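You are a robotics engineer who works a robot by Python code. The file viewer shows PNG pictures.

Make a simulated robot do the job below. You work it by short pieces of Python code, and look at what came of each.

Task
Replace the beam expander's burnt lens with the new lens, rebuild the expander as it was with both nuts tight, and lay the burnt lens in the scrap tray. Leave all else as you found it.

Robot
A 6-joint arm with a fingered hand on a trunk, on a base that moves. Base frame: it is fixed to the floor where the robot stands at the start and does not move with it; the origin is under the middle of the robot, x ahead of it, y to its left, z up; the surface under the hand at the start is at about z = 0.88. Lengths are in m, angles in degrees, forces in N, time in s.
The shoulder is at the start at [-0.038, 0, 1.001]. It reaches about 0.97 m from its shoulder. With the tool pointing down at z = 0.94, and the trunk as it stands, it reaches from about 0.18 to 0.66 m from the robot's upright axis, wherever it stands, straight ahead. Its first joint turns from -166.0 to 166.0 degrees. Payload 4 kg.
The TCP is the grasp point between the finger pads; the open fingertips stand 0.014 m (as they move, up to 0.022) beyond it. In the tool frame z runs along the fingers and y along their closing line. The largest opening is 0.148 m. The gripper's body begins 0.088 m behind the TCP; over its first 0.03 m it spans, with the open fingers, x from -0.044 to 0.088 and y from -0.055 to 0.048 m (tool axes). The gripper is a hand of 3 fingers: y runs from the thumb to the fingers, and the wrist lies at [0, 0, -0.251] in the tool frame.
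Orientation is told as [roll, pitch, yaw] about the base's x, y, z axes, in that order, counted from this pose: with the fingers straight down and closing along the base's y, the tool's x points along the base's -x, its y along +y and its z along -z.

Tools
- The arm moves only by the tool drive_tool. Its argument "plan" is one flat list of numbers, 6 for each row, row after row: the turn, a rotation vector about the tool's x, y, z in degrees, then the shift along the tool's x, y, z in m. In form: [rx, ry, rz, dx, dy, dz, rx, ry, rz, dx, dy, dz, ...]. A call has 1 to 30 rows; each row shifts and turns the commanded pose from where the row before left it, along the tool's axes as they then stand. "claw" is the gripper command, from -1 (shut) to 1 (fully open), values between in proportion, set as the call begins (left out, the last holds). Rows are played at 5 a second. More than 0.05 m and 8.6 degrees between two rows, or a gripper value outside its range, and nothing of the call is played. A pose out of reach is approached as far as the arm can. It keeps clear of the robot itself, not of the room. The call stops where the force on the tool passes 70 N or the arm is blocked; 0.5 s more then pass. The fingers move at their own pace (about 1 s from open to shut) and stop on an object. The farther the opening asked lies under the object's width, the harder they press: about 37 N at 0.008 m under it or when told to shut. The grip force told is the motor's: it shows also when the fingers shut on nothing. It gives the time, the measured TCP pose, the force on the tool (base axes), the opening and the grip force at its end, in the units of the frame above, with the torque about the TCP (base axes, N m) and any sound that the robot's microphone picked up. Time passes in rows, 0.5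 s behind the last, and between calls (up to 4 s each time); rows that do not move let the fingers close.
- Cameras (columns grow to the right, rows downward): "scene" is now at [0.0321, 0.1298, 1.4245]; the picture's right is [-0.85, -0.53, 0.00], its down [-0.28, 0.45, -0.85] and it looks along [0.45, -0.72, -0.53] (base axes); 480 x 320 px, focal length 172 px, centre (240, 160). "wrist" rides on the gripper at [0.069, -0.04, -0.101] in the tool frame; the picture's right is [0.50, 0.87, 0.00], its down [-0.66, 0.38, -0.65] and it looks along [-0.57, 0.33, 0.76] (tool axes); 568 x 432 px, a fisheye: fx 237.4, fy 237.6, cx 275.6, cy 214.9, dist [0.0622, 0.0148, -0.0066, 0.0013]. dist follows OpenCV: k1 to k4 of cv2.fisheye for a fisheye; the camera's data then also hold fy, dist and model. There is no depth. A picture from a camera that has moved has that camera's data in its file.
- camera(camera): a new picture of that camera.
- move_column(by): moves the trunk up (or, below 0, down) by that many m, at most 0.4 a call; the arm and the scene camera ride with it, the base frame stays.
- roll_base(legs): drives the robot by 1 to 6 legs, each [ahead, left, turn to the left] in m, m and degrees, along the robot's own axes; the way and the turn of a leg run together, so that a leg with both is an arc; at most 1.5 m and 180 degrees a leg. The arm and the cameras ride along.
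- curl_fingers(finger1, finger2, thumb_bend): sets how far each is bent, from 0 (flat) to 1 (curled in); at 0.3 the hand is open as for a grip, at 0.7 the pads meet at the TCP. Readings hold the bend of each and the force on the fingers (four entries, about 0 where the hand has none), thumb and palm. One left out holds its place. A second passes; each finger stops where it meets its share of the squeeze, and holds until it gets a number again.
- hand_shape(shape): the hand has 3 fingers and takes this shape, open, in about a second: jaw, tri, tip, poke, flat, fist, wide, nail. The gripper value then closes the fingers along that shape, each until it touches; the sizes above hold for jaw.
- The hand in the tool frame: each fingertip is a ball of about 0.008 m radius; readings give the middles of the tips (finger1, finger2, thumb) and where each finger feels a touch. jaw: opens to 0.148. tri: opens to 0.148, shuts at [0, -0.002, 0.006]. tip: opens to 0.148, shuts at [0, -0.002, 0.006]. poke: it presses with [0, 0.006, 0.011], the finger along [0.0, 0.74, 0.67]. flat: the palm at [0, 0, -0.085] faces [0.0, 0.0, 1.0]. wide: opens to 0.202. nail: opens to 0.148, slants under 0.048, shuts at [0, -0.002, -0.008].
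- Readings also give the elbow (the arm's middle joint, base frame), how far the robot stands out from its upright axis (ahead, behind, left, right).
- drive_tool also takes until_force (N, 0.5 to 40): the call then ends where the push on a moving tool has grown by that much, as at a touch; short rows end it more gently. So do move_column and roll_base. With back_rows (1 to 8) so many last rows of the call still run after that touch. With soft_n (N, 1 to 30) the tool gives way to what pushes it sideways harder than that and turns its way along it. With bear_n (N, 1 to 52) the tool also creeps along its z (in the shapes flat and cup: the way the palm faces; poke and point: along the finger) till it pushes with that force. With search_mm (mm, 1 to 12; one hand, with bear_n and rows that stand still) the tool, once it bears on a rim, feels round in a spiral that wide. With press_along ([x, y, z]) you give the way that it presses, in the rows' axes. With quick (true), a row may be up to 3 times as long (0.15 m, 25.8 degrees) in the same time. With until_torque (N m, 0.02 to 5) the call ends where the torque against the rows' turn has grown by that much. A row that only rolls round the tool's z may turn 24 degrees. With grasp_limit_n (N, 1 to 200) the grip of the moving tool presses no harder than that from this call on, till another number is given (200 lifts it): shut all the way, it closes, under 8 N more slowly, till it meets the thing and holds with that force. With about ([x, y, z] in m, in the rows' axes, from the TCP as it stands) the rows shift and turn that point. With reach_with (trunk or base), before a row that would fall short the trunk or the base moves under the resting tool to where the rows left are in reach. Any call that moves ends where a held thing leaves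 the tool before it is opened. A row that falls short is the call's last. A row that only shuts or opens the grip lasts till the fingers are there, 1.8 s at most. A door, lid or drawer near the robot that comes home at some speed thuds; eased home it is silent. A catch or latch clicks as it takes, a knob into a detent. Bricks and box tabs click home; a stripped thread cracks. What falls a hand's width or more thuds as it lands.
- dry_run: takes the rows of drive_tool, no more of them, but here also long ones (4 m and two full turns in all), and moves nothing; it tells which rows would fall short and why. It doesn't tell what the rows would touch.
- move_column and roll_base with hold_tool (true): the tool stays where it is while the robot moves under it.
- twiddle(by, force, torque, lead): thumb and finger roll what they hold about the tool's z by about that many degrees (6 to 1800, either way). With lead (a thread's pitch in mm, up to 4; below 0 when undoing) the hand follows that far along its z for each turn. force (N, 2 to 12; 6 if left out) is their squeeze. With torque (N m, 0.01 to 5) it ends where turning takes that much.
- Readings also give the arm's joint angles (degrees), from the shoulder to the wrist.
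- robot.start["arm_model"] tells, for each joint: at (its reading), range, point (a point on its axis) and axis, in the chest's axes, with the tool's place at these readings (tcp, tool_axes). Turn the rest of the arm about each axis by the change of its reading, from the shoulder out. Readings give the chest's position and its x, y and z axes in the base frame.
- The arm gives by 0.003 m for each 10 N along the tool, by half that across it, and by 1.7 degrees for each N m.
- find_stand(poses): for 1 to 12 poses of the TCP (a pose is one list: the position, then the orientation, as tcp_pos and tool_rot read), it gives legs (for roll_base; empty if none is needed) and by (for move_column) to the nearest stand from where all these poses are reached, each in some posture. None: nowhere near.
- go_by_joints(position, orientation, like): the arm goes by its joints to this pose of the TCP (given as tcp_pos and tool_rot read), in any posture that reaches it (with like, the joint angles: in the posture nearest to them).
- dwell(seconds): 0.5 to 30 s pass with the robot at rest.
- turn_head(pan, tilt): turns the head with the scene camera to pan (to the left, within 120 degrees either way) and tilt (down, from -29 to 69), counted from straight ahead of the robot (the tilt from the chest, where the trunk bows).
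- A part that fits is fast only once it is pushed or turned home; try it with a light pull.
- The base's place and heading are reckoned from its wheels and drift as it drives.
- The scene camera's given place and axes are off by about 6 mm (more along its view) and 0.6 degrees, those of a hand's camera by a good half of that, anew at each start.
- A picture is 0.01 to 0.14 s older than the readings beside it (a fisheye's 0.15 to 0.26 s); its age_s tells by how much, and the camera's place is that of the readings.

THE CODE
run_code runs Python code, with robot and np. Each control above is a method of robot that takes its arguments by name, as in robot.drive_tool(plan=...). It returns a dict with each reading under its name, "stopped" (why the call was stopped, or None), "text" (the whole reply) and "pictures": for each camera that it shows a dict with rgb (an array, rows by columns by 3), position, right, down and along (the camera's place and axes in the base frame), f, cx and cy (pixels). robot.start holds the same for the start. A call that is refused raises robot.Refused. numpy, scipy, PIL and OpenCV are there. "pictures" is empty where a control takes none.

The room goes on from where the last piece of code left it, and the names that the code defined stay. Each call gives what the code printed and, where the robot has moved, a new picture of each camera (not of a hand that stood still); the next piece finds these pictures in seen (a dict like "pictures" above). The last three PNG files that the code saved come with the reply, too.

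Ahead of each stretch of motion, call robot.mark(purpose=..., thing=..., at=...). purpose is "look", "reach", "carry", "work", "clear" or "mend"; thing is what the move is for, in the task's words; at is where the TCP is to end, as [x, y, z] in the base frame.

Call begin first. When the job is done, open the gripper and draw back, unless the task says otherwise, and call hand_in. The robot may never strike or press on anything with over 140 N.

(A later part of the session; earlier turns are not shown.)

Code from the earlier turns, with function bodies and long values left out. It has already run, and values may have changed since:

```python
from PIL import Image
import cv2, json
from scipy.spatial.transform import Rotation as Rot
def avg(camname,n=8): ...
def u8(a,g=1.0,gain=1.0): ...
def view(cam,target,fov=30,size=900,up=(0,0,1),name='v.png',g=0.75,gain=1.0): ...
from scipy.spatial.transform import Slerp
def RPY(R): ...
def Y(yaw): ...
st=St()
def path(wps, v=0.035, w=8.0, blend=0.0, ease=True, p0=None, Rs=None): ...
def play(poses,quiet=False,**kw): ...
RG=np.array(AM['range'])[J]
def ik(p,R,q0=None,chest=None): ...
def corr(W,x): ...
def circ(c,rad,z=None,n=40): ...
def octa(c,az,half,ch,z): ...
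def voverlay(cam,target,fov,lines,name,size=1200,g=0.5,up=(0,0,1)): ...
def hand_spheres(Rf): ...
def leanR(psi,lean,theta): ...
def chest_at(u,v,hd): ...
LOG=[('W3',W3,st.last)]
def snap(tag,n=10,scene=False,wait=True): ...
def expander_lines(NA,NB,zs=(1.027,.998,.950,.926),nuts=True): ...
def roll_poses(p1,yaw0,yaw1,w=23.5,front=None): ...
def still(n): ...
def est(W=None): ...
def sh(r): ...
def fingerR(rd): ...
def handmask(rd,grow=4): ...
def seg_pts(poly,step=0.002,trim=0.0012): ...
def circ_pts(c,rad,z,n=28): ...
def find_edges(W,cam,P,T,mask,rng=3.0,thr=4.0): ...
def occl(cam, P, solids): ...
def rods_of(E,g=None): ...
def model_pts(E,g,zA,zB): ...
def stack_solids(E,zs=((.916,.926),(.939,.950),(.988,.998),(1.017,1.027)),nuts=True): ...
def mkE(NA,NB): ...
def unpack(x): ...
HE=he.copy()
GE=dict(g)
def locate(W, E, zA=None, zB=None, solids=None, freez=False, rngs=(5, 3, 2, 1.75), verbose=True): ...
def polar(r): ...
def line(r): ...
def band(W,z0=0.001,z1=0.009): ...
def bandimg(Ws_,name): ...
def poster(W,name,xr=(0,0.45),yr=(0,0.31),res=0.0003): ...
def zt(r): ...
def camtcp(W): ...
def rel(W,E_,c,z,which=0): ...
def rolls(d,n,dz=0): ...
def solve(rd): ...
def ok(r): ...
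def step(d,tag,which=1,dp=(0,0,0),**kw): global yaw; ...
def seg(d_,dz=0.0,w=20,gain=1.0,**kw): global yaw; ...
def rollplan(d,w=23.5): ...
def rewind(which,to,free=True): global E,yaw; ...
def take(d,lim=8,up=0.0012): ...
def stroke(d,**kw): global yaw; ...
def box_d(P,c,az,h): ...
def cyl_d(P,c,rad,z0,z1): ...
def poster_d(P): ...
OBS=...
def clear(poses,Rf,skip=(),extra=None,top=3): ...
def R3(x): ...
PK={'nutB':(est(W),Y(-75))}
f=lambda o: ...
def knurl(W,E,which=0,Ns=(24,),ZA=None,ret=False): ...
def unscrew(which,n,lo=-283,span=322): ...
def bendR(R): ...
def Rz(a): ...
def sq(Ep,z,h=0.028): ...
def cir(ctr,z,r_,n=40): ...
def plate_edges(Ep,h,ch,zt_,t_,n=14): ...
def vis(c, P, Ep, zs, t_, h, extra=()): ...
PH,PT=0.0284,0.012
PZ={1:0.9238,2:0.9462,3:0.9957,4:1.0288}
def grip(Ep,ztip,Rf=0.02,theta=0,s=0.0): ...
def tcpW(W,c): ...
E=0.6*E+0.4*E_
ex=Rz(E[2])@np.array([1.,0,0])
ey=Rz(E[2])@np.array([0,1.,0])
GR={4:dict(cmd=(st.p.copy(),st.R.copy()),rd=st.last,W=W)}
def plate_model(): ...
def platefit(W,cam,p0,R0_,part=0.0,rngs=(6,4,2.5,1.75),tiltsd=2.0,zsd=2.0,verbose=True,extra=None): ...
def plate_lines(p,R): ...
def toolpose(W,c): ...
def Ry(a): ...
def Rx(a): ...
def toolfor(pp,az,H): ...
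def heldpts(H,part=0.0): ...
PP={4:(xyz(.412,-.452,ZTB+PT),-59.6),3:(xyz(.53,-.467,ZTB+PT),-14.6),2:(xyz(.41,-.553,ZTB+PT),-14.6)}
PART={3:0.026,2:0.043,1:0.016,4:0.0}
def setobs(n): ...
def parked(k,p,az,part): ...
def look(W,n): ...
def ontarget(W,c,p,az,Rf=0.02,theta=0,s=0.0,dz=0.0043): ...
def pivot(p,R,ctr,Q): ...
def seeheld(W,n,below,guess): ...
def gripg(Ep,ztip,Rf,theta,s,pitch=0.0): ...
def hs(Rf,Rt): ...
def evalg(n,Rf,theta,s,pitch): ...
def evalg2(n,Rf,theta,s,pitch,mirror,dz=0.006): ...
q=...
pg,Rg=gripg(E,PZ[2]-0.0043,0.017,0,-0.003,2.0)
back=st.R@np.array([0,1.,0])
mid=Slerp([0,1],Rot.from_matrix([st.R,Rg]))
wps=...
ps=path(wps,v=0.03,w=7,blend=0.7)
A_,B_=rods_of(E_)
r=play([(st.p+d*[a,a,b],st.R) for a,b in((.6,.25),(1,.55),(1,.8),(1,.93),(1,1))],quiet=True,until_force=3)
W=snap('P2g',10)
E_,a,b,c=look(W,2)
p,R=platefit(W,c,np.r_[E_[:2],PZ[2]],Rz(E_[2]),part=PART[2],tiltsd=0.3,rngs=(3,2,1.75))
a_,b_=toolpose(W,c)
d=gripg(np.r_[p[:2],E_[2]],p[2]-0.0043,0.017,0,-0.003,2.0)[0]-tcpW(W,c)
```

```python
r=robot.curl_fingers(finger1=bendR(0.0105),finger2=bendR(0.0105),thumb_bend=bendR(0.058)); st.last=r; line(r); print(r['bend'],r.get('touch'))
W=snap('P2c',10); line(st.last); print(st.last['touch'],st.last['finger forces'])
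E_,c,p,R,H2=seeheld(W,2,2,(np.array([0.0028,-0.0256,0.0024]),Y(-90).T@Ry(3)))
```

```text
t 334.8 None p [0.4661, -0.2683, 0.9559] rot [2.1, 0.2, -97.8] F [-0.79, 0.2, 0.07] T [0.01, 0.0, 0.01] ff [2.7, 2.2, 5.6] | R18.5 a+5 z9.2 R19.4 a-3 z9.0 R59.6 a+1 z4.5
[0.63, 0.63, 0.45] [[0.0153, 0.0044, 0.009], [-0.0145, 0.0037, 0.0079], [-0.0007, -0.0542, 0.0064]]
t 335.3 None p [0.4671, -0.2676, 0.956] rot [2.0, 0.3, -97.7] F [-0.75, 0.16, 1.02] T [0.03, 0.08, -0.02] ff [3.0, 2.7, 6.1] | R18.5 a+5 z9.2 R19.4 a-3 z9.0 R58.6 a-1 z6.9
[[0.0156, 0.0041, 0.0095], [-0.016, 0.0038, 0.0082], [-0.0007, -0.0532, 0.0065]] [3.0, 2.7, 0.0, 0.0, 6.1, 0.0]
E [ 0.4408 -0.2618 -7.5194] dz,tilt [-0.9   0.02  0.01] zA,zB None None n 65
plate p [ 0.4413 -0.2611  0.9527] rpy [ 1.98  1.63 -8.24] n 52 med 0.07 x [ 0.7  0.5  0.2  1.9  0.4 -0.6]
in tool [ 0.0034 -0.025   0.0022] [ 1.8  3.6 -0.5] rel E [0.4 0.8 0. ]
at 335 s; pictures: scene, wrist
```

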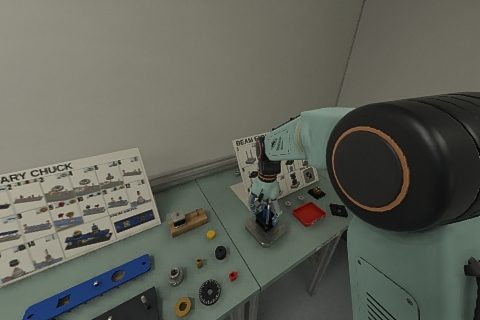

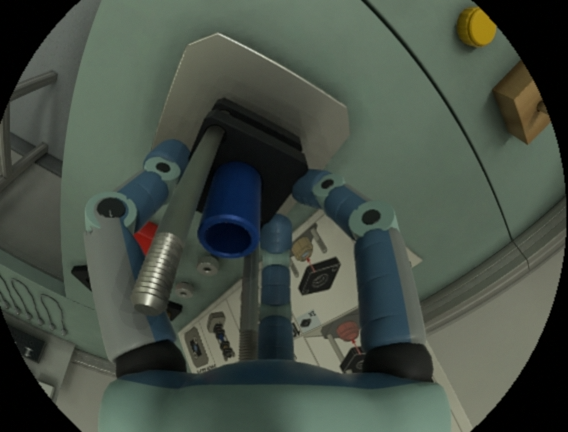

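```python
GR[2]=dict(cmd=(st.p.copy(),st.R.copy()),rd=st.last,W=W)
robot.mark(purpose='carry',thing='second plate with the blue spacer',at=list(toolfor(*PP[2],H2)[0]))
ctr=st.p+st.R@np.array([0.003,-0.025,0.008])
ps=[]
for z,a in((0.003,0.3),(0.009,0.9),(0.02,1.5),(0.04,1.5),(0.06,1.5),(0.08,1.5),(0.1,1.5),(0.11,1.5)):
    p_,R_=pivot(st.p,st.R,ctr,Rot.from_rotvec(-ey*np.radians(a)).as_matrix()); ps.append((p_+[0,0,z],R_))
r=play(ps,quiet=True,until_force=5.5); line(r)
W=snap('P2o',10); line(st.last); print(st.last['touch'])
E_,c,p,R,H2=seeheld(W,2,1,H2)
voverlay(c,p-[0,0,0.03],60,plate_lines(p,R),'a.png',size=1000,g=0.45)
```

```text
t 340.3 None p [0.4688, -0.2689, 1.067] rot [3.6, -0.2, -97.7] F [0.3, 0.2, -1.0] T [0.01, -0.04, 0.0] ff [2.3, 2.5, 4.7] | R17.7 a+1 z8.9 R17.2 a+1 z8.4 R60.8 a+0 z6.1
t 340.8 None p [0.4687, -0.2689, 1.0668] rot [3.6, -0.2, -97.7] F [0.01, -0.25, -0.94] T [0.0, -0.05, 0.01] ff [4.0, 4.2, 8.3] | R19.1 a+9 z8.6 R18.3 a-7 z9.0 R57.7 a+0 z7.6
[[0.0155, 0.0051, 0.0087], [-0.0148, 0.005, 0.0083], [-0.0001, -0.053, 0.0077]]
E [ 0.4419 -0.2615 -7.557 ] dz,tilt [-0.32  0.02 -0.  ] zA,zB None None n 84
plate p [ 0.4442 -0.2626  1.0598] rpy [-0.71  0.37 -7.78] n 59 med 0.13 x [-0.3 -0.  -2.5 -2.3  0.6  0.5]
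in tool [ 0.0033 -0.0255  0.0047] [-0.5  3.9 -0. ] rel E [ 2.5 -0.9  0. ]
at 341 s; pictures: scene, wrist, a.png
```

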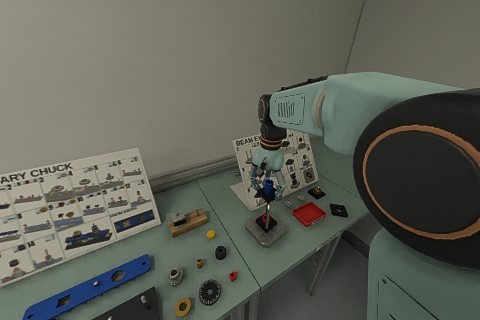

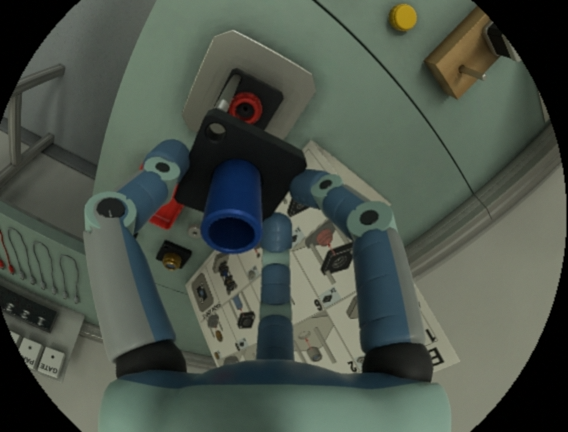

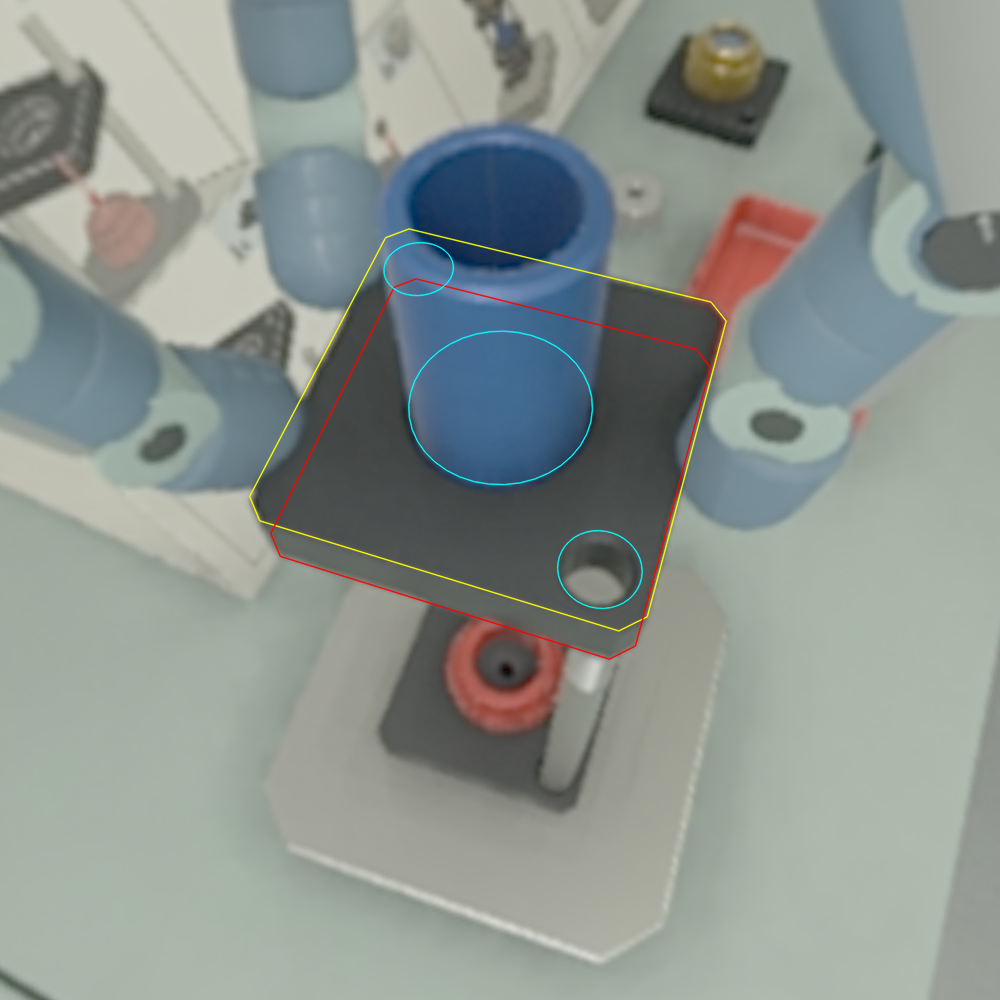

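```python
W2=snap('P2o2',10); line(st.last); print(st.last['touch'])
E_,c,p,R,H2b=seeheld(W2,2,1,H2)
Wc_=[l for l in LOG if l[0]=='P2c'][-1][1]
def crop(Wx,box=(150,100,340,270),s=4,g=0.45): return cv2.resize(u8(Wx['rgb'],g)[box[1]:box[3],box[0]:box[2]],None,fx=s,fy=s,interpolation=cv2.INTER_CUBIC)
Image.fromarray(np.hstack([crop(Wc_),crop(W2)])).save('a.png')
print(np.abs(W2['rgb']-W['rgb'])[120:255,185:300].mean())
```

```text
t 341.3 None p [0.4687, -0.2688, 1.0668] rot [3.6, -0.2, -97.7] F [-0.16, 0.2, -1.22] T [0.01, -0.07, 0.01] ff [4.1, 4.2, 8.3] | R19.1 a+9 z8.6 R18.3 a-7 z9.0 R57.7 a+0 z5.8
[[0.0145, 0.0043, 0.009], [-0.0144, 0.0046, 0.0079], [0.0003, -0.0532, 0.0068]]
E [ 0.4418 -0.2615 -7.5923] dz,tilt [-0.36  0.02  0.  ] zA,zB None None n 85
plate p [ 0.4455 -0.263   1.06  ] rpy [-1.21  1.24 -7.47] n 60 med 0.13 x [ 1.4 -0.3  0.2 -0.4  0.9  0.3]
in tool [ 0.0031 -0.0241  0.0046] [-1.   4.8  0.3] rel E [ 3.8 -1.   0. ]
5.652384326355341
at 341 s; pictures: scene, wrist, a.png
```

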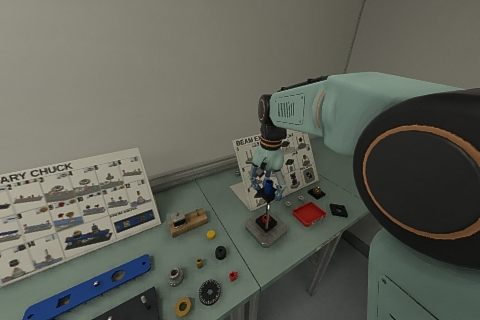

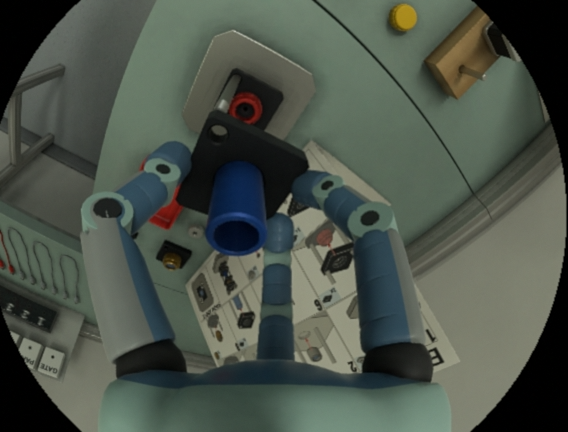

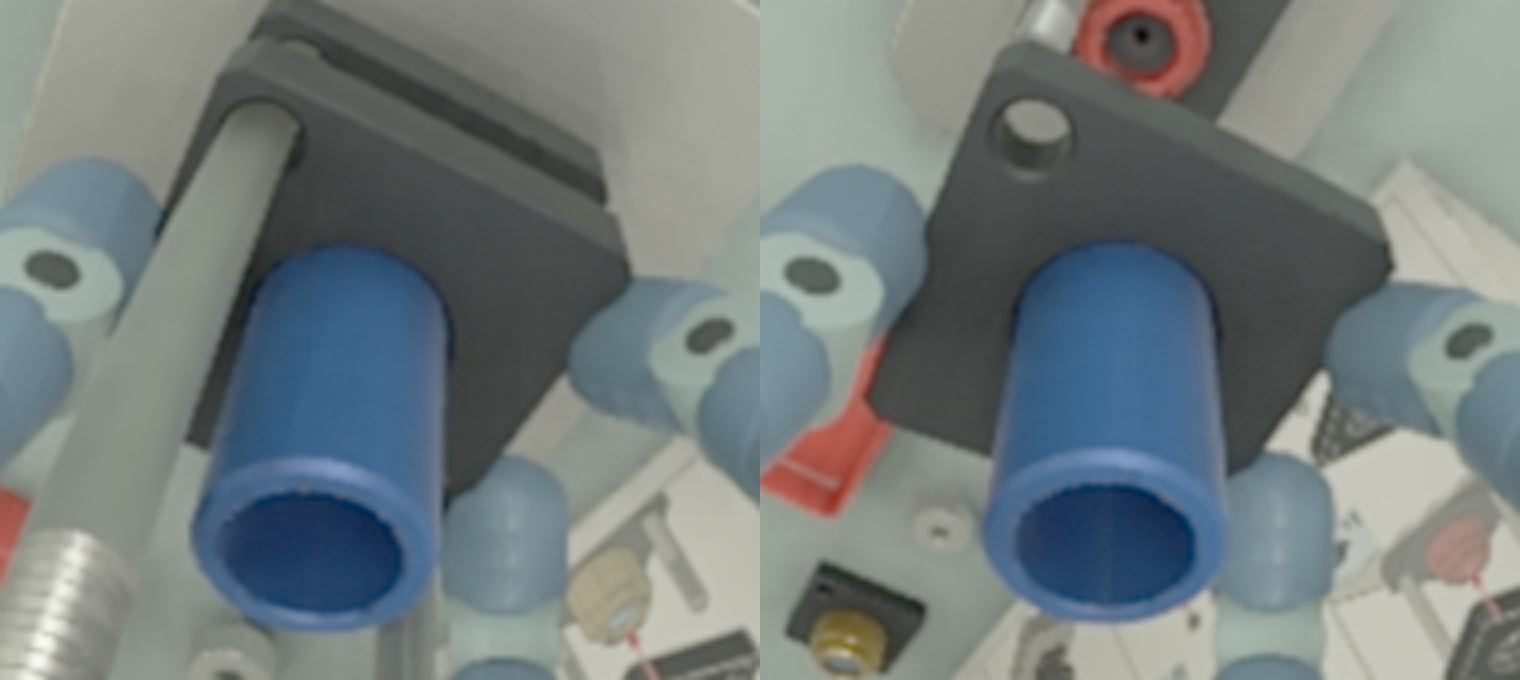

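```python
H2=(H2b[0],Y(-90).T@Ry(4.6)@Rx(-1.0))
pt,Rt=toolfor(*PP[2],H2); print(pt,RPY(Rt))
mid=Slerp([0,1],Rot.from_matrix([st.R,Rt]))
wps=[(st.p+[-0.03,-0.085,0.004],mid(0.25).as_matrix()),(pt+[0.01,0.02,0.085],mid(0.95).as_matrix()),(pt+[0,0,0.014],Rt)]
ps=path(wps,v=0.026,w=7,blend=1.0); print(len(ps)); setobs(1); clear(ps,dict(f1=.019,f2=.019,th=.058),extra=heldpts(H2,.04),top=6)
robot.mark(purpose='carry',thing='second plate with the blue spacer',at=list(pt))
r=play(ps,quiet=True); line(r)
r=play([(st.p+[0,0,-z],st.R) for z in(0.006,0.0095,0.012,0.0145,0.017,0.0195)],until_force=2.2,quiet=True); line(r)
W=snap('P2d',8); line(st.last); print(st.last['touch'])
```

```text
[ 0.27939679 -0.64759473  0.89943225] [   4.6    1.  -104.6]
20
clearance: [('table', 10.0, 19, 'held'), ('rodB', 10.3, 0, 'held'), ('rodA', 12.5, 0, 'held'), ('P4', 28.7, 19, 'held'), ('P3', 64.5, 19, 'f1'), ('tray', 94.5, 11, 'held')]
t 345.7 None p [0.2789, -0.6479, 0.9144] rot [4.5, 1.3, -104.6] F [0.0, 0.8, -1.8] T [-0.01, -0.05, 0.03] ff [4.1, 4.2, 8.2] | R19.1 a+9 z8.6 R18.3 a-7 z9.0 R57.7 a+0 z5.8
t 347.3 stopped in row 6: the force on the tool changed by as much as was asked; the commanded pose now lies on the row's line, as far along as the tool got p [0.2783, -0.6468, 0.8997] rot [4.4, 1.3, -104.6] F [-0.2, -0.2, -1.3] T [0.01, -0.06, -0.03] ff [4.1, 4.0, 8.1] | R19.1 a+9 z8.6 R18.3 a-7 z9.0 R57.7 a+0 z5.8
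t 347.8 None p [0.278, -0.6472, 0.9006] rot [4.5, 1.3, -104.6] F [-0.25, -0.14, -1.05] T [0.01, -0.05, -0.02] ff [4.1, 4.0, 8.1] | R19.1 a+9 z8.6 R18.3 a-7 z9.0 R57.7 a+0 z5.8
[[0.0151, 0.0042, 0.0093], [-0.0156, 0.0058, 0.0084], [-0.0009, -0.0538, 0.007]]
at 348 s; pictures: scene, wrist
```

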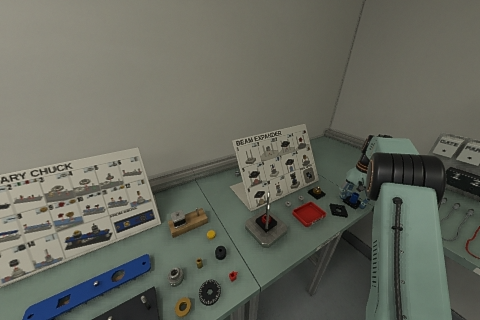

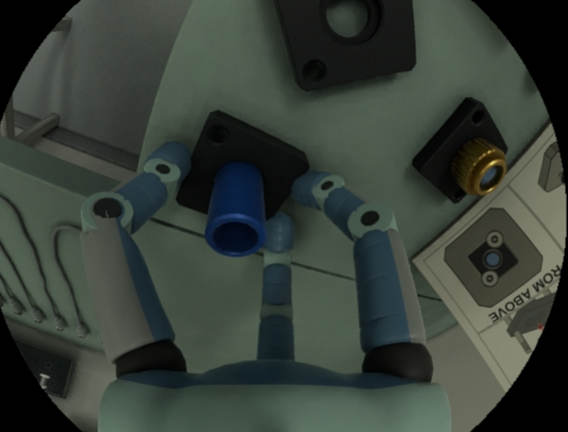

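```python
PK['P2']=dict(tcp=np.array(st.last['tcp_pos']),cam=camtcp(W),R=st.R.copy())
robot.mark(purpose='clear',thing='second plate with the blue spacer',at=list(st.p+[0,0,0.07]))
r=robot.curl_fingers(finger1=bendR(0.024),finger2=bendR(0.024),thumb_bend=bendR(0.073)); st.last=r; line(r); print([l for l in r['text'].split('\n') if 'sound' in l or 'thud' in l])
W=snap('P2r',10); line(st.last)
cw=corr(W,HE); p,R=platefit(W,cw,PP[2][0],Rz(PP[2][1]),part=PART[2],tiltsd=0.3,zsd=3); a_,b_=toolpose(W,cw); print('in tool',np.round(b_.T@(p-a_),4),a_)
PK['P2'].update(p=p,Rp=R); parked('P2',p,Rot.from_matrix(R).as_euler('xyz',degrees=True)[2],0.04)
Wq=[l for l in LOG if l[0]=='P2o2'][-1][1]; Eq,_,_,cq=look(Wq,1)
voverlay(cq,np.r_[Eq[:2],0.93],26,[octa(Eq[:2],Eq[2],PH,.003,.9295),(octa(Eq[:2],Eq[2],PH,.003,.9175),(255,0,0)),(circ(Eq,.016,.940),(0,255,0)),(circ(Eq,.012,.944),(0,255,255))],'c.png',size=900,g=0.45)
S=avg('scene',16); view(S,np.r_[E[:2],0.95],fov=26,size=900,name='s.png',g=0.6)
```

```text
t 349.1 None p [0.278, -0.6472, 0.9007] rot [4.4, 1.3, -104.6] F [0.22, 0.0, -0.17] T [0.0, -0.01, 0.0] ff [0.0, 0.1, 0.1] | R25.9 a+2 z6.6 R24.4 a+1 z5.5 R76.5 a-0 z6.0
[]
t 349.6 None p [0.2779, -0.6472, 0.9007] rot [4.4, 1.3, -104.6] F [0.37, -0.02, -0.08] T [0.0, 0.0, -0.03] ff [0.0, 0.1, 0.0] | R24.3 a-0 z5.9 R24.4 a+1 z5.5 R76.5 a-0 z6.0
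plate p [ 0.2557 -0.6378  0.8935] rpy [  0.25  -0.09 -14.5 ] n 80 med 0.12 x [-1.7  0.7  0.5  0.2 -0.1  0.1]
in tool [ 0.0031 -0.0248  0.0044] [ 0.27852222 -0.64709062  0.89978101]
E [ 0.4418 -0.2615 -7.5923] dz,tilt [-0.36  0.02  0.  ] zA,zB None None n 85
at 350 s; pictures: scene, wrist, c.png, s.png
```

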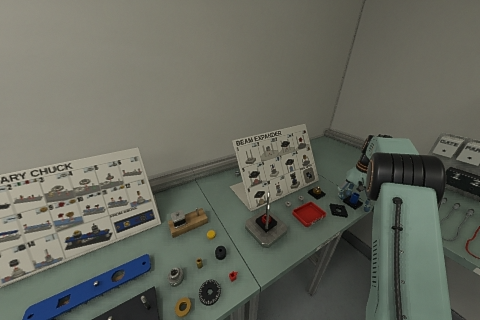

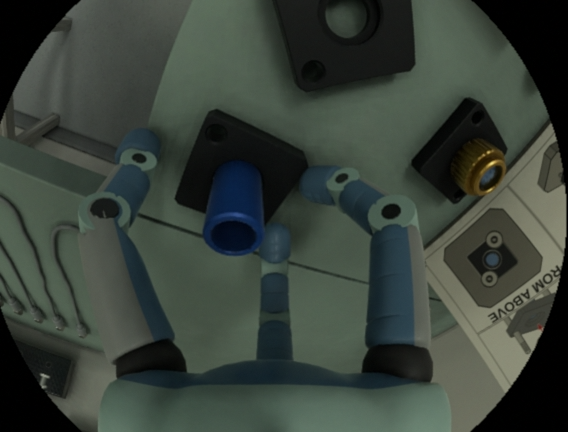

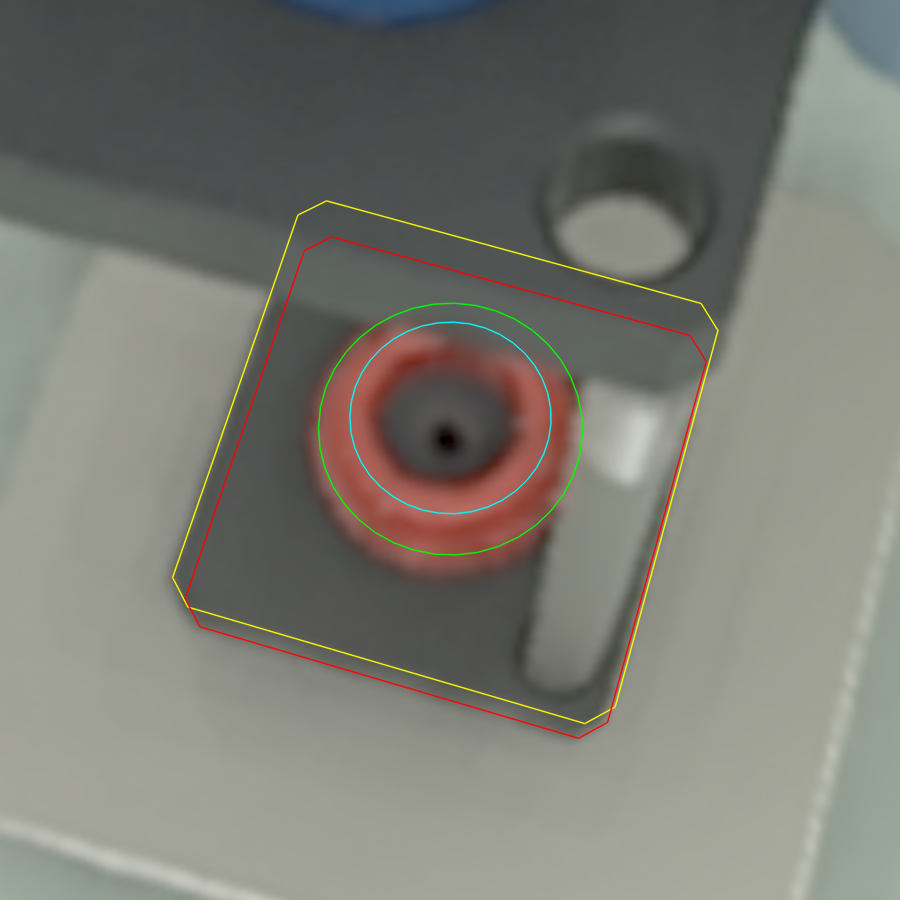

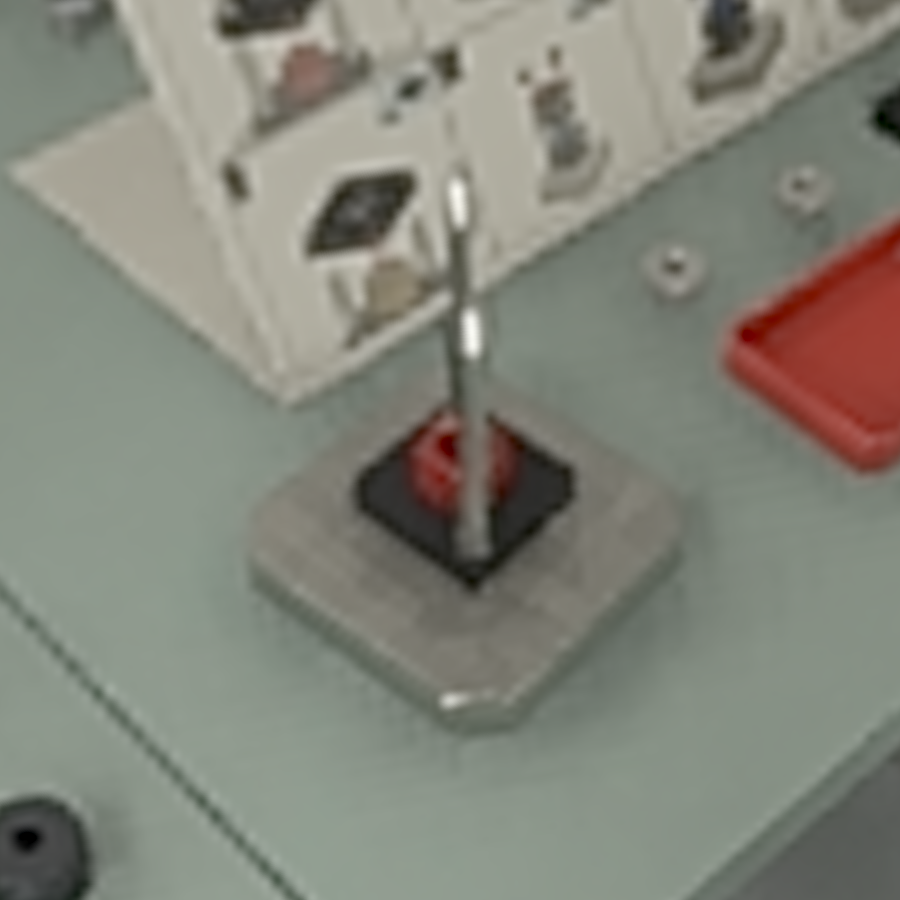

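```python
PZ[1]=0.929; PART[1]=0.015; TH1,S1=-37,-0.012
pg,Rg=gripg(E,PZ[1]-0.006,0.008,TH1,S1); ax=-Rg[:,2]
pre=pg+ex*0.0045+ax*0.045
mid=Slerp([0,1],Rot.from_matrix([st.R,Rg]))
wps=[(st.p+[0,0,0.065],st.R),(st.p+[0.06,0.10,0.11],mid(0.3).as_matrix()),(pre+ax*0.06+[0,-0.03,0],mid(0.95).as_matrix()),(pre,Rg)]
ps=path(wps,v=0.03,w=6,blend=0.8); print(len(ps)); setobs(1)
OBS['part']=lambda P,e=E.copy(): cyl_d(P,e,.017,.9,PZ[1]+PART[1])
clear(ps[1:],dict(f1=.025,f2=.025,th=.076),top=7)
q=None
for p_,R_ in ps[::3]+ps[-1:]:
    q,e=ik(p_,R_,q); print(np.round(q),round(e,1),end='; ')
print(); clear([(pg+ex*0.0045+ax*t,Rg) for t in np.linspace(0,.045,10)],dict(f1=.008,f2=.008,th=.076),top=5)
robot.mark(purpose='reach',thing='lowest plate with the red iris',at=list(pg))
r=play(ps)
r=robot.curl_fingers(finger1=0.7,finger2=0.7); st.last=r; line(r)
W=snap('P1h',10); line(st.last)
E_,a,b,c=look(W,1)
p,R=platefit(W,c,np.r_[E_[:2],PZ[1]],Rz(E_[2]),part=PART[1],tiltsd=0.3,rngs=(3,2,1.75))
A_,B_=rods_of(E_)
voverlay(c,p+[0,0,0.02],80,plate_lines(p,R)+[(circ(A_,.003,1.037),(0,255,0)),(circ(B_,.003,1.037),(0,255,0)),(octa(E_[:2],E_[2],GE['bh'],GE['bc'],GE['bz']),(255,0,255))],'a.png',size=1000,g=0.45,up=(1,0,0))
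print(np.round((gripg(np.r_[p[:2],E_[2]],p[2]-0.006,0.008,TH1,S1)[0]-tcpW(W,c))*1e3,1), np.round((pg-pre)*1e3,1))
```

```text
18
clearance: [('rodB', 15.1, 16, 'f1'), ('P2', 20.5, 0, 'f1'), ('stack', 26.0, 16, 'th'), ('part', 34.1, 16, 'th'), ('base', 34.4, 16, 'f2'), ('table', 39.8, 0, 'th'), ('rodA', 51.1, 16, 'th')]
[ 61.  42.   0.  58.  15.  73. -64.] 0.0; [ 60.  38.   0.  54.  15.  84. -62.] 0.0; [ 55.  33.   0.  58.  18.  91. -59.] 0.0; [ 50.  32.   0.  61.  22.  97. -55.] 0.0; [ 43.  31.   0.  63.  27. 101. -51.] 0.0; [ 38.  29.   0.  72.  31.  97. -49.] 0.0; [ 35.  26.   0.  81.  32.  92. -51.] 0.0; 
clearance: [('stack', 2.6, 0, 'th'), ('rodB', 6.6, 1, 'f2'), ('base', 7.3, 0, 'f2'), ('part', 14.9, 0, 'f1'), ('rodA', 26.3, 0, 'th')]
time=353.5 | stopped=None | tcp_pos=[0.4717, -0.3081, 0.9625] | tool_rot=[0.0, 36.4, -97.5] | force=[0.4, 0.2, -0.7] | torque=[-0.01, -0.02, 0.01] | width=0.0767 | gripper_force=0.1 | bend=[0.61, 0.61, 0.36] | finger forces=[0.0, 0.0, 0.1, 0.1, 0.0, 0.0] | fingertips=[[0.022, 0.0126, 0.0067], [-0.0213, 0.012, 0.0055], [-0.0001, -0.0765, 0.006]] | joint angles=[35.0, 26.2, 0.0, 80.8, 32.0, 91.4, -50.7]
   >> ["joints allow a turn about the tool's z of: [220.0, -120.0]"]
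   cmd-meas mm [-0.1  1.1  1.2] deg [ 0.59 -0.08 -0.09]
t 354.7 None p [0.4716, -0.3085, 0.9627] rot [0.0, 36.4, -97.5] F [-0.15, -0.25, -0.17] T [-0.02, -0.01, -0.01] ff [0.0, 0.1, 0.0] | R8.5 a-3 z6.4 R8.2 a+3 z5.9 R76.5 a-0 z6.0
t 355.2 None p [0.4716, -0.3085, 0.9627] rot [0.0, 36.4, -97.5] F [0.02, -0.23, 0.35] T [-0.01, -0.01, 0.02] ff [0.0, 0.1, 0.0] | R8.5 a-3 z6.4 R8.2 a+3 z5.9 R76.5 a-0 z6.0
E [ 0.4426 -0.2616 -8.0062] dz,tilt [ 0.8   0.03 -0.01] zA,zB None None n 71
plate p [ 0.4425 -0.2627  0.9282] rpy [ 0.09  0.01 -8.04] n 83 med 0.12 x [-0.1 -1.1 -0.8  0.1 -0.  -0. ]
[ -1.4  25.  -34.8] [ -0.9  27.4 -35.9]
at 355 s; pictures: scene, wrist, a.png
```

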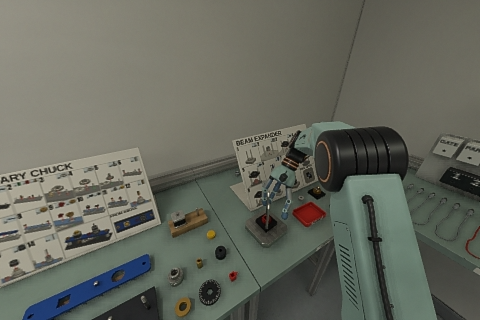

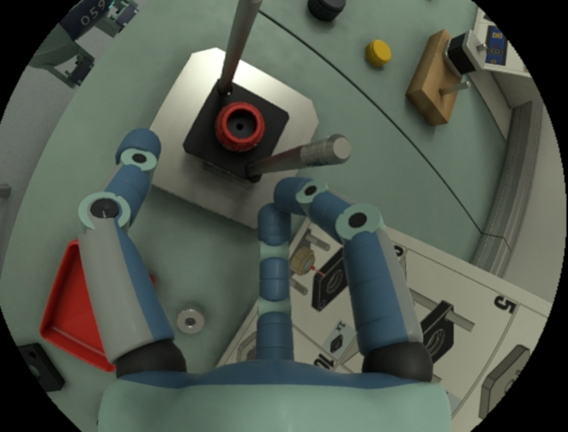

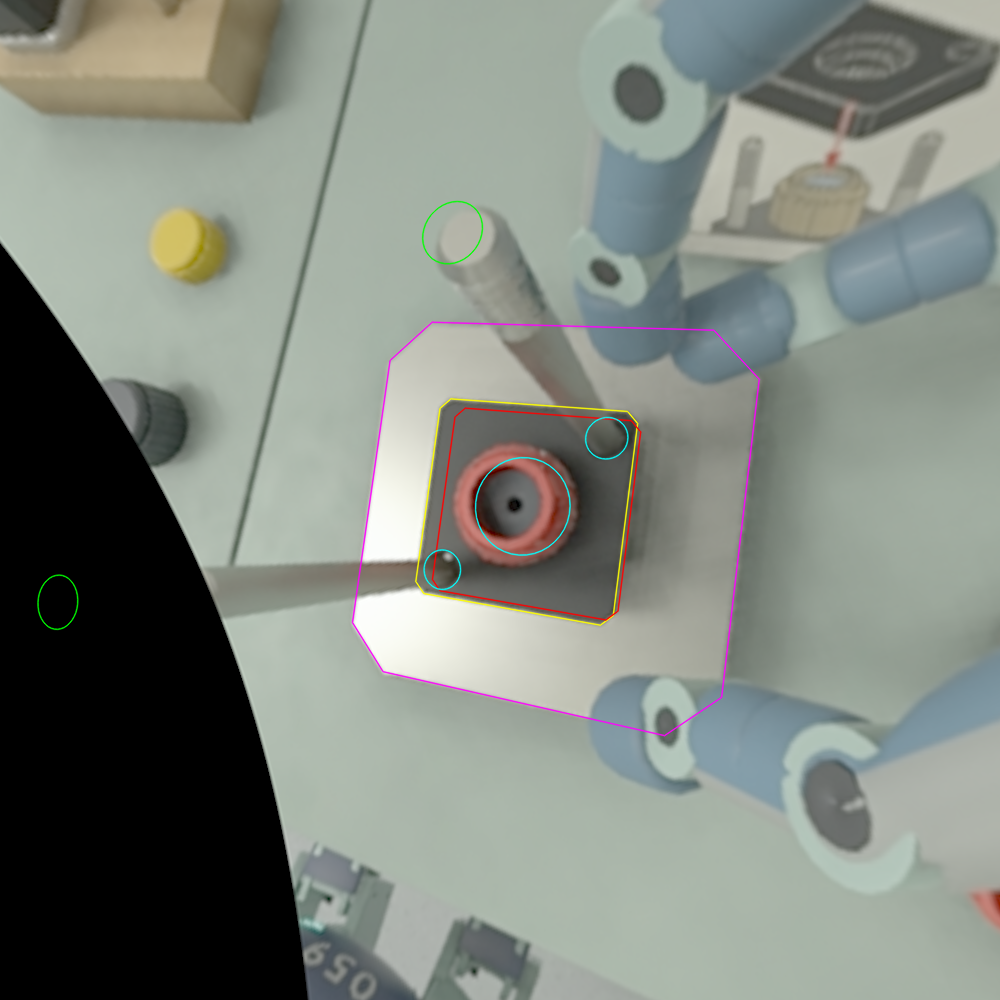

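```python
d=gripg(np.r_[p[:2],E_[2]],0.9285-0.0063,0.008,TH1,S1)[0]-tcpW(W,c)+ex*0.0045
r=play([(st.p+d*a,st.R) for a in(.15,.4,.65,.85,1)],quiet=True,until_force=3.5); line(r)
W=snap('P1g',10); line(st.last); E_,a,b,c=look(W,1)
p,R=platefit(W,c,np.r_[E_[:2],PZ[1]],Rz(E_[2]),part=PART[1],tiltsd=0.3,rngs=(3,2,1.75)); a_,b_=toolpose(W,c); print('in tool',np.round(b_.T@(p-a_),4))
def tipsinplate(W,c,p,R):
    a_,b_=toolpose(W,c); t=np.array(W['rd']['fingertips'])@b_.T+a_; print('tips in plate frame (mm)',np.round((t-p)@R*1e3,1).tolist())
tipsinplate(W,c,p,R)
print('rod tops in tool',[np.round(b_.T@(np.r_[x,1.037]-a_),4) for x in rods_of(E_)])
voverlay(c,p,70,plate_lines(p,R),'a.png',size=900,g=0.45,up=(1,0,0))
```

```text
t 357.3 None p [0.4755, -0.2824, 0.9266] rot [0.0, 36.4, -97.5] F [0.0, 0.3, 0.0] T [-0.04, -0.02, 0.03] ff [0.1, 0.0, 0.0] | R8.5 a-3 z6.4 R8.2 a+3 z5.9 R76.5 a-0 z6.0
t 357.8 None p [0.4755, -0.2826, 0.9267] rot [0.0, 36.4, -97.5] F [-0.11, -0.17, -0.26] T [-0.05, 0.03, -0.02] ff [0.0, 0.0, 0.1] | R8.5 a-3 z6.4 R8.2 a+3 z5.9 R76.5 a-0 z6.0
E [ 0.4419 -0.2614 -8.0137] dz,tilt [0.27 0.01 0.  ] zA,zB None None n 69
plate p [ 0.442  -0.2621  0.9282] rpy [ 0.02  0.   -8.14] n 78 med 0.09 x [ 0.2 -0.7 -0.8  0.  -0.  -0.1]
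in tool [ 0.0128 -0.0355  0.0087]
tips in plate frame (mm) [[39.4, -5.1, -1.3], [39.5, -17.4, -9.8], [-40.8, -12.5, -5.5]]
rod tops in tool [array([ 0.0951, -0.0565, -0.0657]), array([ 0.0613, -0.0152, -0.0908])]
at 358 s; pictures: scene, wrist, a.png
```

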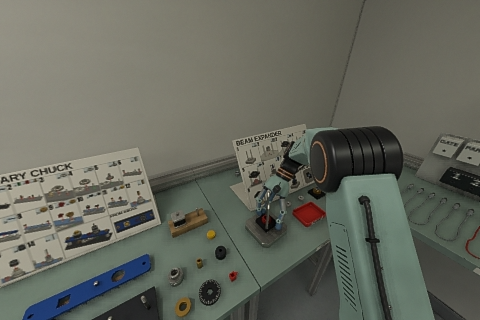

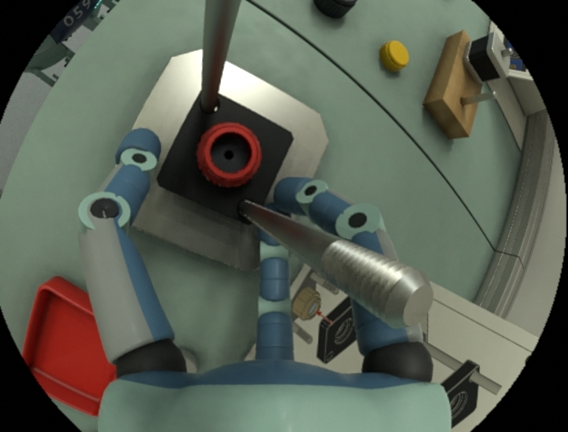

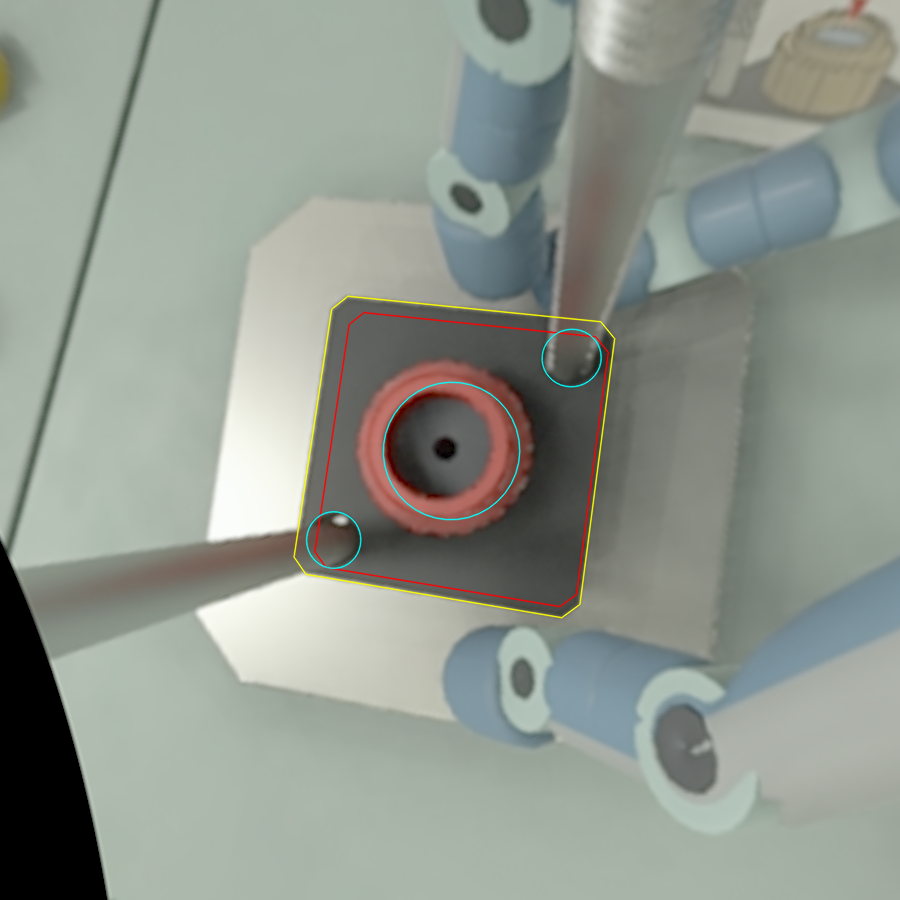

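```python
dd=-ex*0.0062+np.array([0,0,-0.001])
r=play([(st.p+dd*[a,a,1],st.R) for a in(.45,.75,1)],quiet=True); line(r)
r=robot.curl_fingers(thumb_bend=bendR(0.0625)); st.last=r; line(r); print(r['bend'],r.get('touch'))
W=snap('P1c',10); line(st.last); print(st.last['touch'],st.last['finger forces'])
E_,a,b,c=look(W,1)
p,R=platefit(W,c,np.r_[E_[:2],PZ[1]],Rz(E_[2]),part=PART[1],tiltsd=1,rngs=(3,2,1.75)); a_,b_=toolpose(W,c); print('in tool',np.round(b_.T@(p-a_),4)); tipsinplate(W,c,p,R)
H1=(b_.T@(p-a_),b_.T@R)
```

```text
t 358.9 None p [0.4698, -0.2819, 0.9265] rot [0.1, 36.4, -97.5] F [3.4, 1.1, -0.4] T [-0.02, 0.05, -0.02] ff [2.0, 1.9, 0.1] | R8.9 a+5 z6.7 R8.1 a-3 z5.8 R76.5 a-0 z6.0
t 359.8 None p [0.47, -0.2825, 0.9266] rot [0.2, 36.5, -97.4] F [4.35, 0.41, 0.08] T [0.02, -0.09, -0.1] ff [4.9, 4.5, 3.3] | R7.7 a+1 z7.5 R7.8 a-0 z6.9 R66.0 a+0 z6.6
[0.7, 0.7, 0.41] [[0.0048, -0.0011, 0.0068], [-0.0064, -0.0012, 0.0061], [-0.0006, -0.0606, 0.0034]]
t 360.3 None p [0.47, -0.2825, 0.9266] rot [0.2, 36.5, -97.5] F [4.28, 0.12, 0.48] T [-0.02, -0.05, -0.11] ff [4.9, 4.5, 3.3] | R7.7 a+1 z7.5 R7.8 a-0 z6.9 R66.0 a+0 z6.6
[[0.0049, -0.0013, 0.0073], [-0.0058, -0.0006, 0.0052], [0.0002, -0.0598, 0.0037]] [4.9, 4.5, 0.1, 0.0, 3.3, 0.1]
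E [ 0.4413 -0.2622 -7.7698] dz,tilt [-0.05  0.01  0.  ] zA,zB None None n 73
plate p [ 0.4401 -0.2626  0.9281] rpy [ 0.1   0.3  -7.72] n 64 med 0.13 x [-1.2 -0.4 -0.9  0.1  0.3  0.1]
in tool [ 0.0133 -0.0312  0.0081]
tips in plate frame (mm) [[35.3, -5.6, -3.2], [35.3, -16.6, -10.6], [-34.7, -11.4, -6.8]]
at 360 s; pictures: scene, wrist
```

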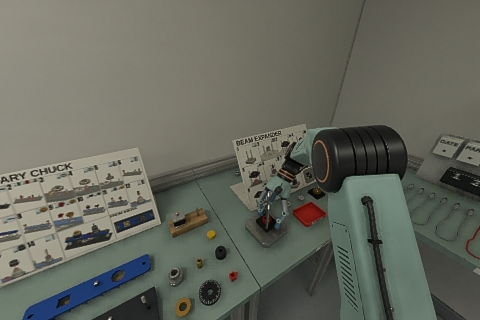

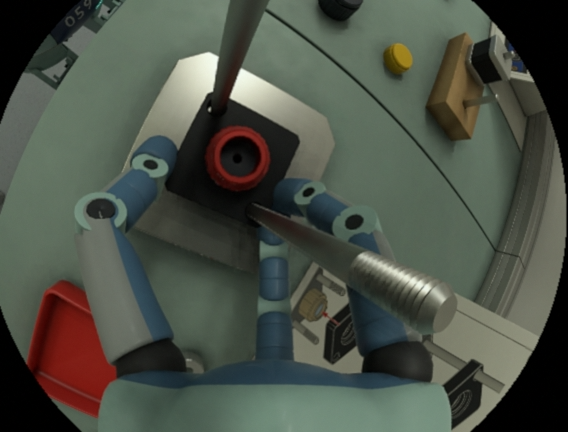

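```python
r=robot.curl_fingers(thumb_bend=bendR(0.0595)); st.last=r; line(r); print(r['bend'],r.get('touch'))
W=snap('P1c',10); line(st.last); print(st.last['touch'],st.last['finger forces'])
E_,a,b,c=look(W,1)
p,R=platefit(W,c,np.r_[E_[:2],PZ[1]],Rz(E_[2]),part=PART[1],tiltsd=1,rngs=(3,2,1.75)); a_,b_=toolpose(W,c); print('in tool',np.round(b_.T@(p-a_),4)); tipsinplate(W,c,p,R)
H1=(b_.T@(p-a_),b_.T@R)
```

```text
t 361.3 None p [0.4681, -0.2833, 0.9265] rot [0.0, 36.5, -97.4] F [-0.18, 0.17, -0.09] T [0.01, 0.01, -0.01] ff [5.4, 5.4, 10.8] | R10.1 a+11 z7.0 R9.8 a-11 z6.4 R61.8 a+0 z6.7
[0.68, 0.69, 0.43] [[0.0079, 0.0014, 0.0064], [-0.0062, 0.0009, 0.0059], [-0.0002, -0.0568, 0.0032]]
t 361.8 None p [0.4682, -0.2833, 0.9266] rot [0.0, 36.5, -97.4] F [-0.57, -0.58, -0.24] T [0.02, -0.01, -0.01] ff [5.5, 5.4, 10.8] | R10.1 a+11 z7.0 R9.8 a-11 z6.4 R61.8 a+0 z6.7
[[0.0082, 0.001, 0.0071], [-0.0062, 0.0008, 0.0057], [-0.0005, -0.0575, 0.0039]] [5.5, 5.4, 0.0, 0.0, 10.8, 0.0]
E [ 0.4416 -0.2622 -7.8233] dz,tilt [ 0.38  0.01 -0.01] zA,zB None None n 74
plate p [ 0.4414 -0.2627  0.9278] rpy [ 0.04  0.23 -7.03] n 63 med 0.11 x [-0.2 -0.5 -1.2  0.1  0.2  0.8]
in tool [ 0.0136 -0.0284  0.0082]
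tips in plate frame (mm) [[35.0, -5.7, -2.4], [34.9, -18.2, -10.9], [-33.4, -11.5, -7.0]]
at 362 s; pictures: scene, wrist
```

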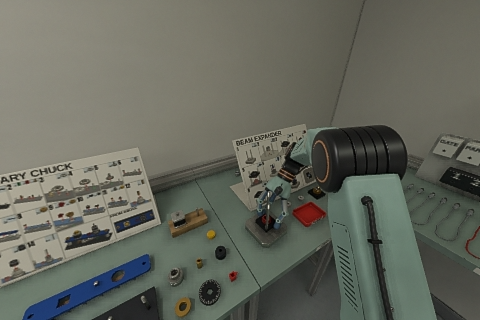

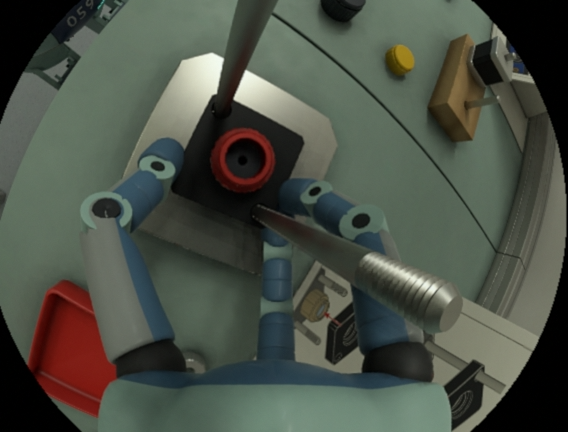

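```python
GR[1]=dict(cmd=(st.p.copy(),st.R.copy()),rd=st.last,W=W,H=H1)
robot.mark(purpose='carry',thing='lowest plate with the red iris',at=[0.26,-0.57,0.904])
r=play([(st.p+[0,0,z],st.R) for z in(0.003,0.01,0.025,0.045,0.065,0.085,0.105,0.125,0.137)],quiet=True,until_force=5.5); line(r)
W=snap('P1o',10); line(st.last); print(st.last['touch'])
def seeheld(W,n,below,guess):
    a_,b_=toolpose(W,corr(W,HE)); pz=a_+b_@guess[0]
    zs=[(PZ[i]-PT,PZ[i]) for i in range(1,below+1)]
    sol=stack_solids(E,zs=zs,nuts=False)+[(E,0,.018,.905,(PZ[below]+PART[below]) if below else .925,True),(pz,E[2],.031,pz[2]-PT,pz[2],False)]
    E_,a,b,c=locate(W,E,None,None,solids=sol); a_,b_=toolpose(W,c)
    p,R=platefit(W,c,a_+b_@guess[0],b_@guess[1],part=PART[n],rngs=(4,3,2,1.75),tiltsd=3); 
    Hh=(b_.T@(p-a_),b_.T@R); print('in tool',np.round(Hh[0],4),np.round(Rot.from_matrix(Y(-90)@Hh[1]).as_euler('xyz',degrees=True),1),'rel E',np.round(Rz(E_[2]).T@(p-np.r_[E_[:2],p[2]])*1e3,1))
    return E_,c,p,R,Hh
E_,c,p,R,H1=seeheld(W,1,0,H1)
voverlay(c,p-[0,0,0.03],70,plate_lines(p,R),'a.png',size=1000,g=0.45,up=(1,0,0))
```

```text
t 367.8 None p [0.4684, -0.2818, 1.0632] rot [0.0, 36.5, -97.4] F [0.8, 0.4, -0.7] T [-0.01, -0.02, -0.02] ff [5.1, 5.8, 10.8] | R10.7 a+4 z6.4 R9.4 a-10 z7.0 R63.1 a+0 z7.8
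t 368.3 None p [0.4683, -0.2817, 1.0632] rot [0.1, 36.5, -97.4] F [0.69, 0.06, -1.0] T [0.02, -0.02, 0.03] ff [5.2, 5.8, 10.9] | R10.7 a+4 z6.4 R9.4 a-10 z7.0 R63.1 a+0 z7.8
[[0.0067, 0.0006, 0.0067], [-0.0067, 0.0014, 0.006], [-0.0004, -0.058, 0.0036]]
E [ 0.4435 -0.2604 -7.8691] dz,tilt [ 0.15  0.   -0.  ] zA,zB None None n 37
plate p [ 0.4435 -0.2614  1.0607] rpy [-1.69  0.66 -7.33] n 65 med 0.06 x [-0.3  0.1 -1.7 -1.6  0.7 -0.3]
in tool [ 0.0127 -0.0287  0.0096] [-38.1   0.7  -0.3] rel E [ 0.2 -1.   0. ]
at 368 s; pictures: scene, wrist, a.png
```

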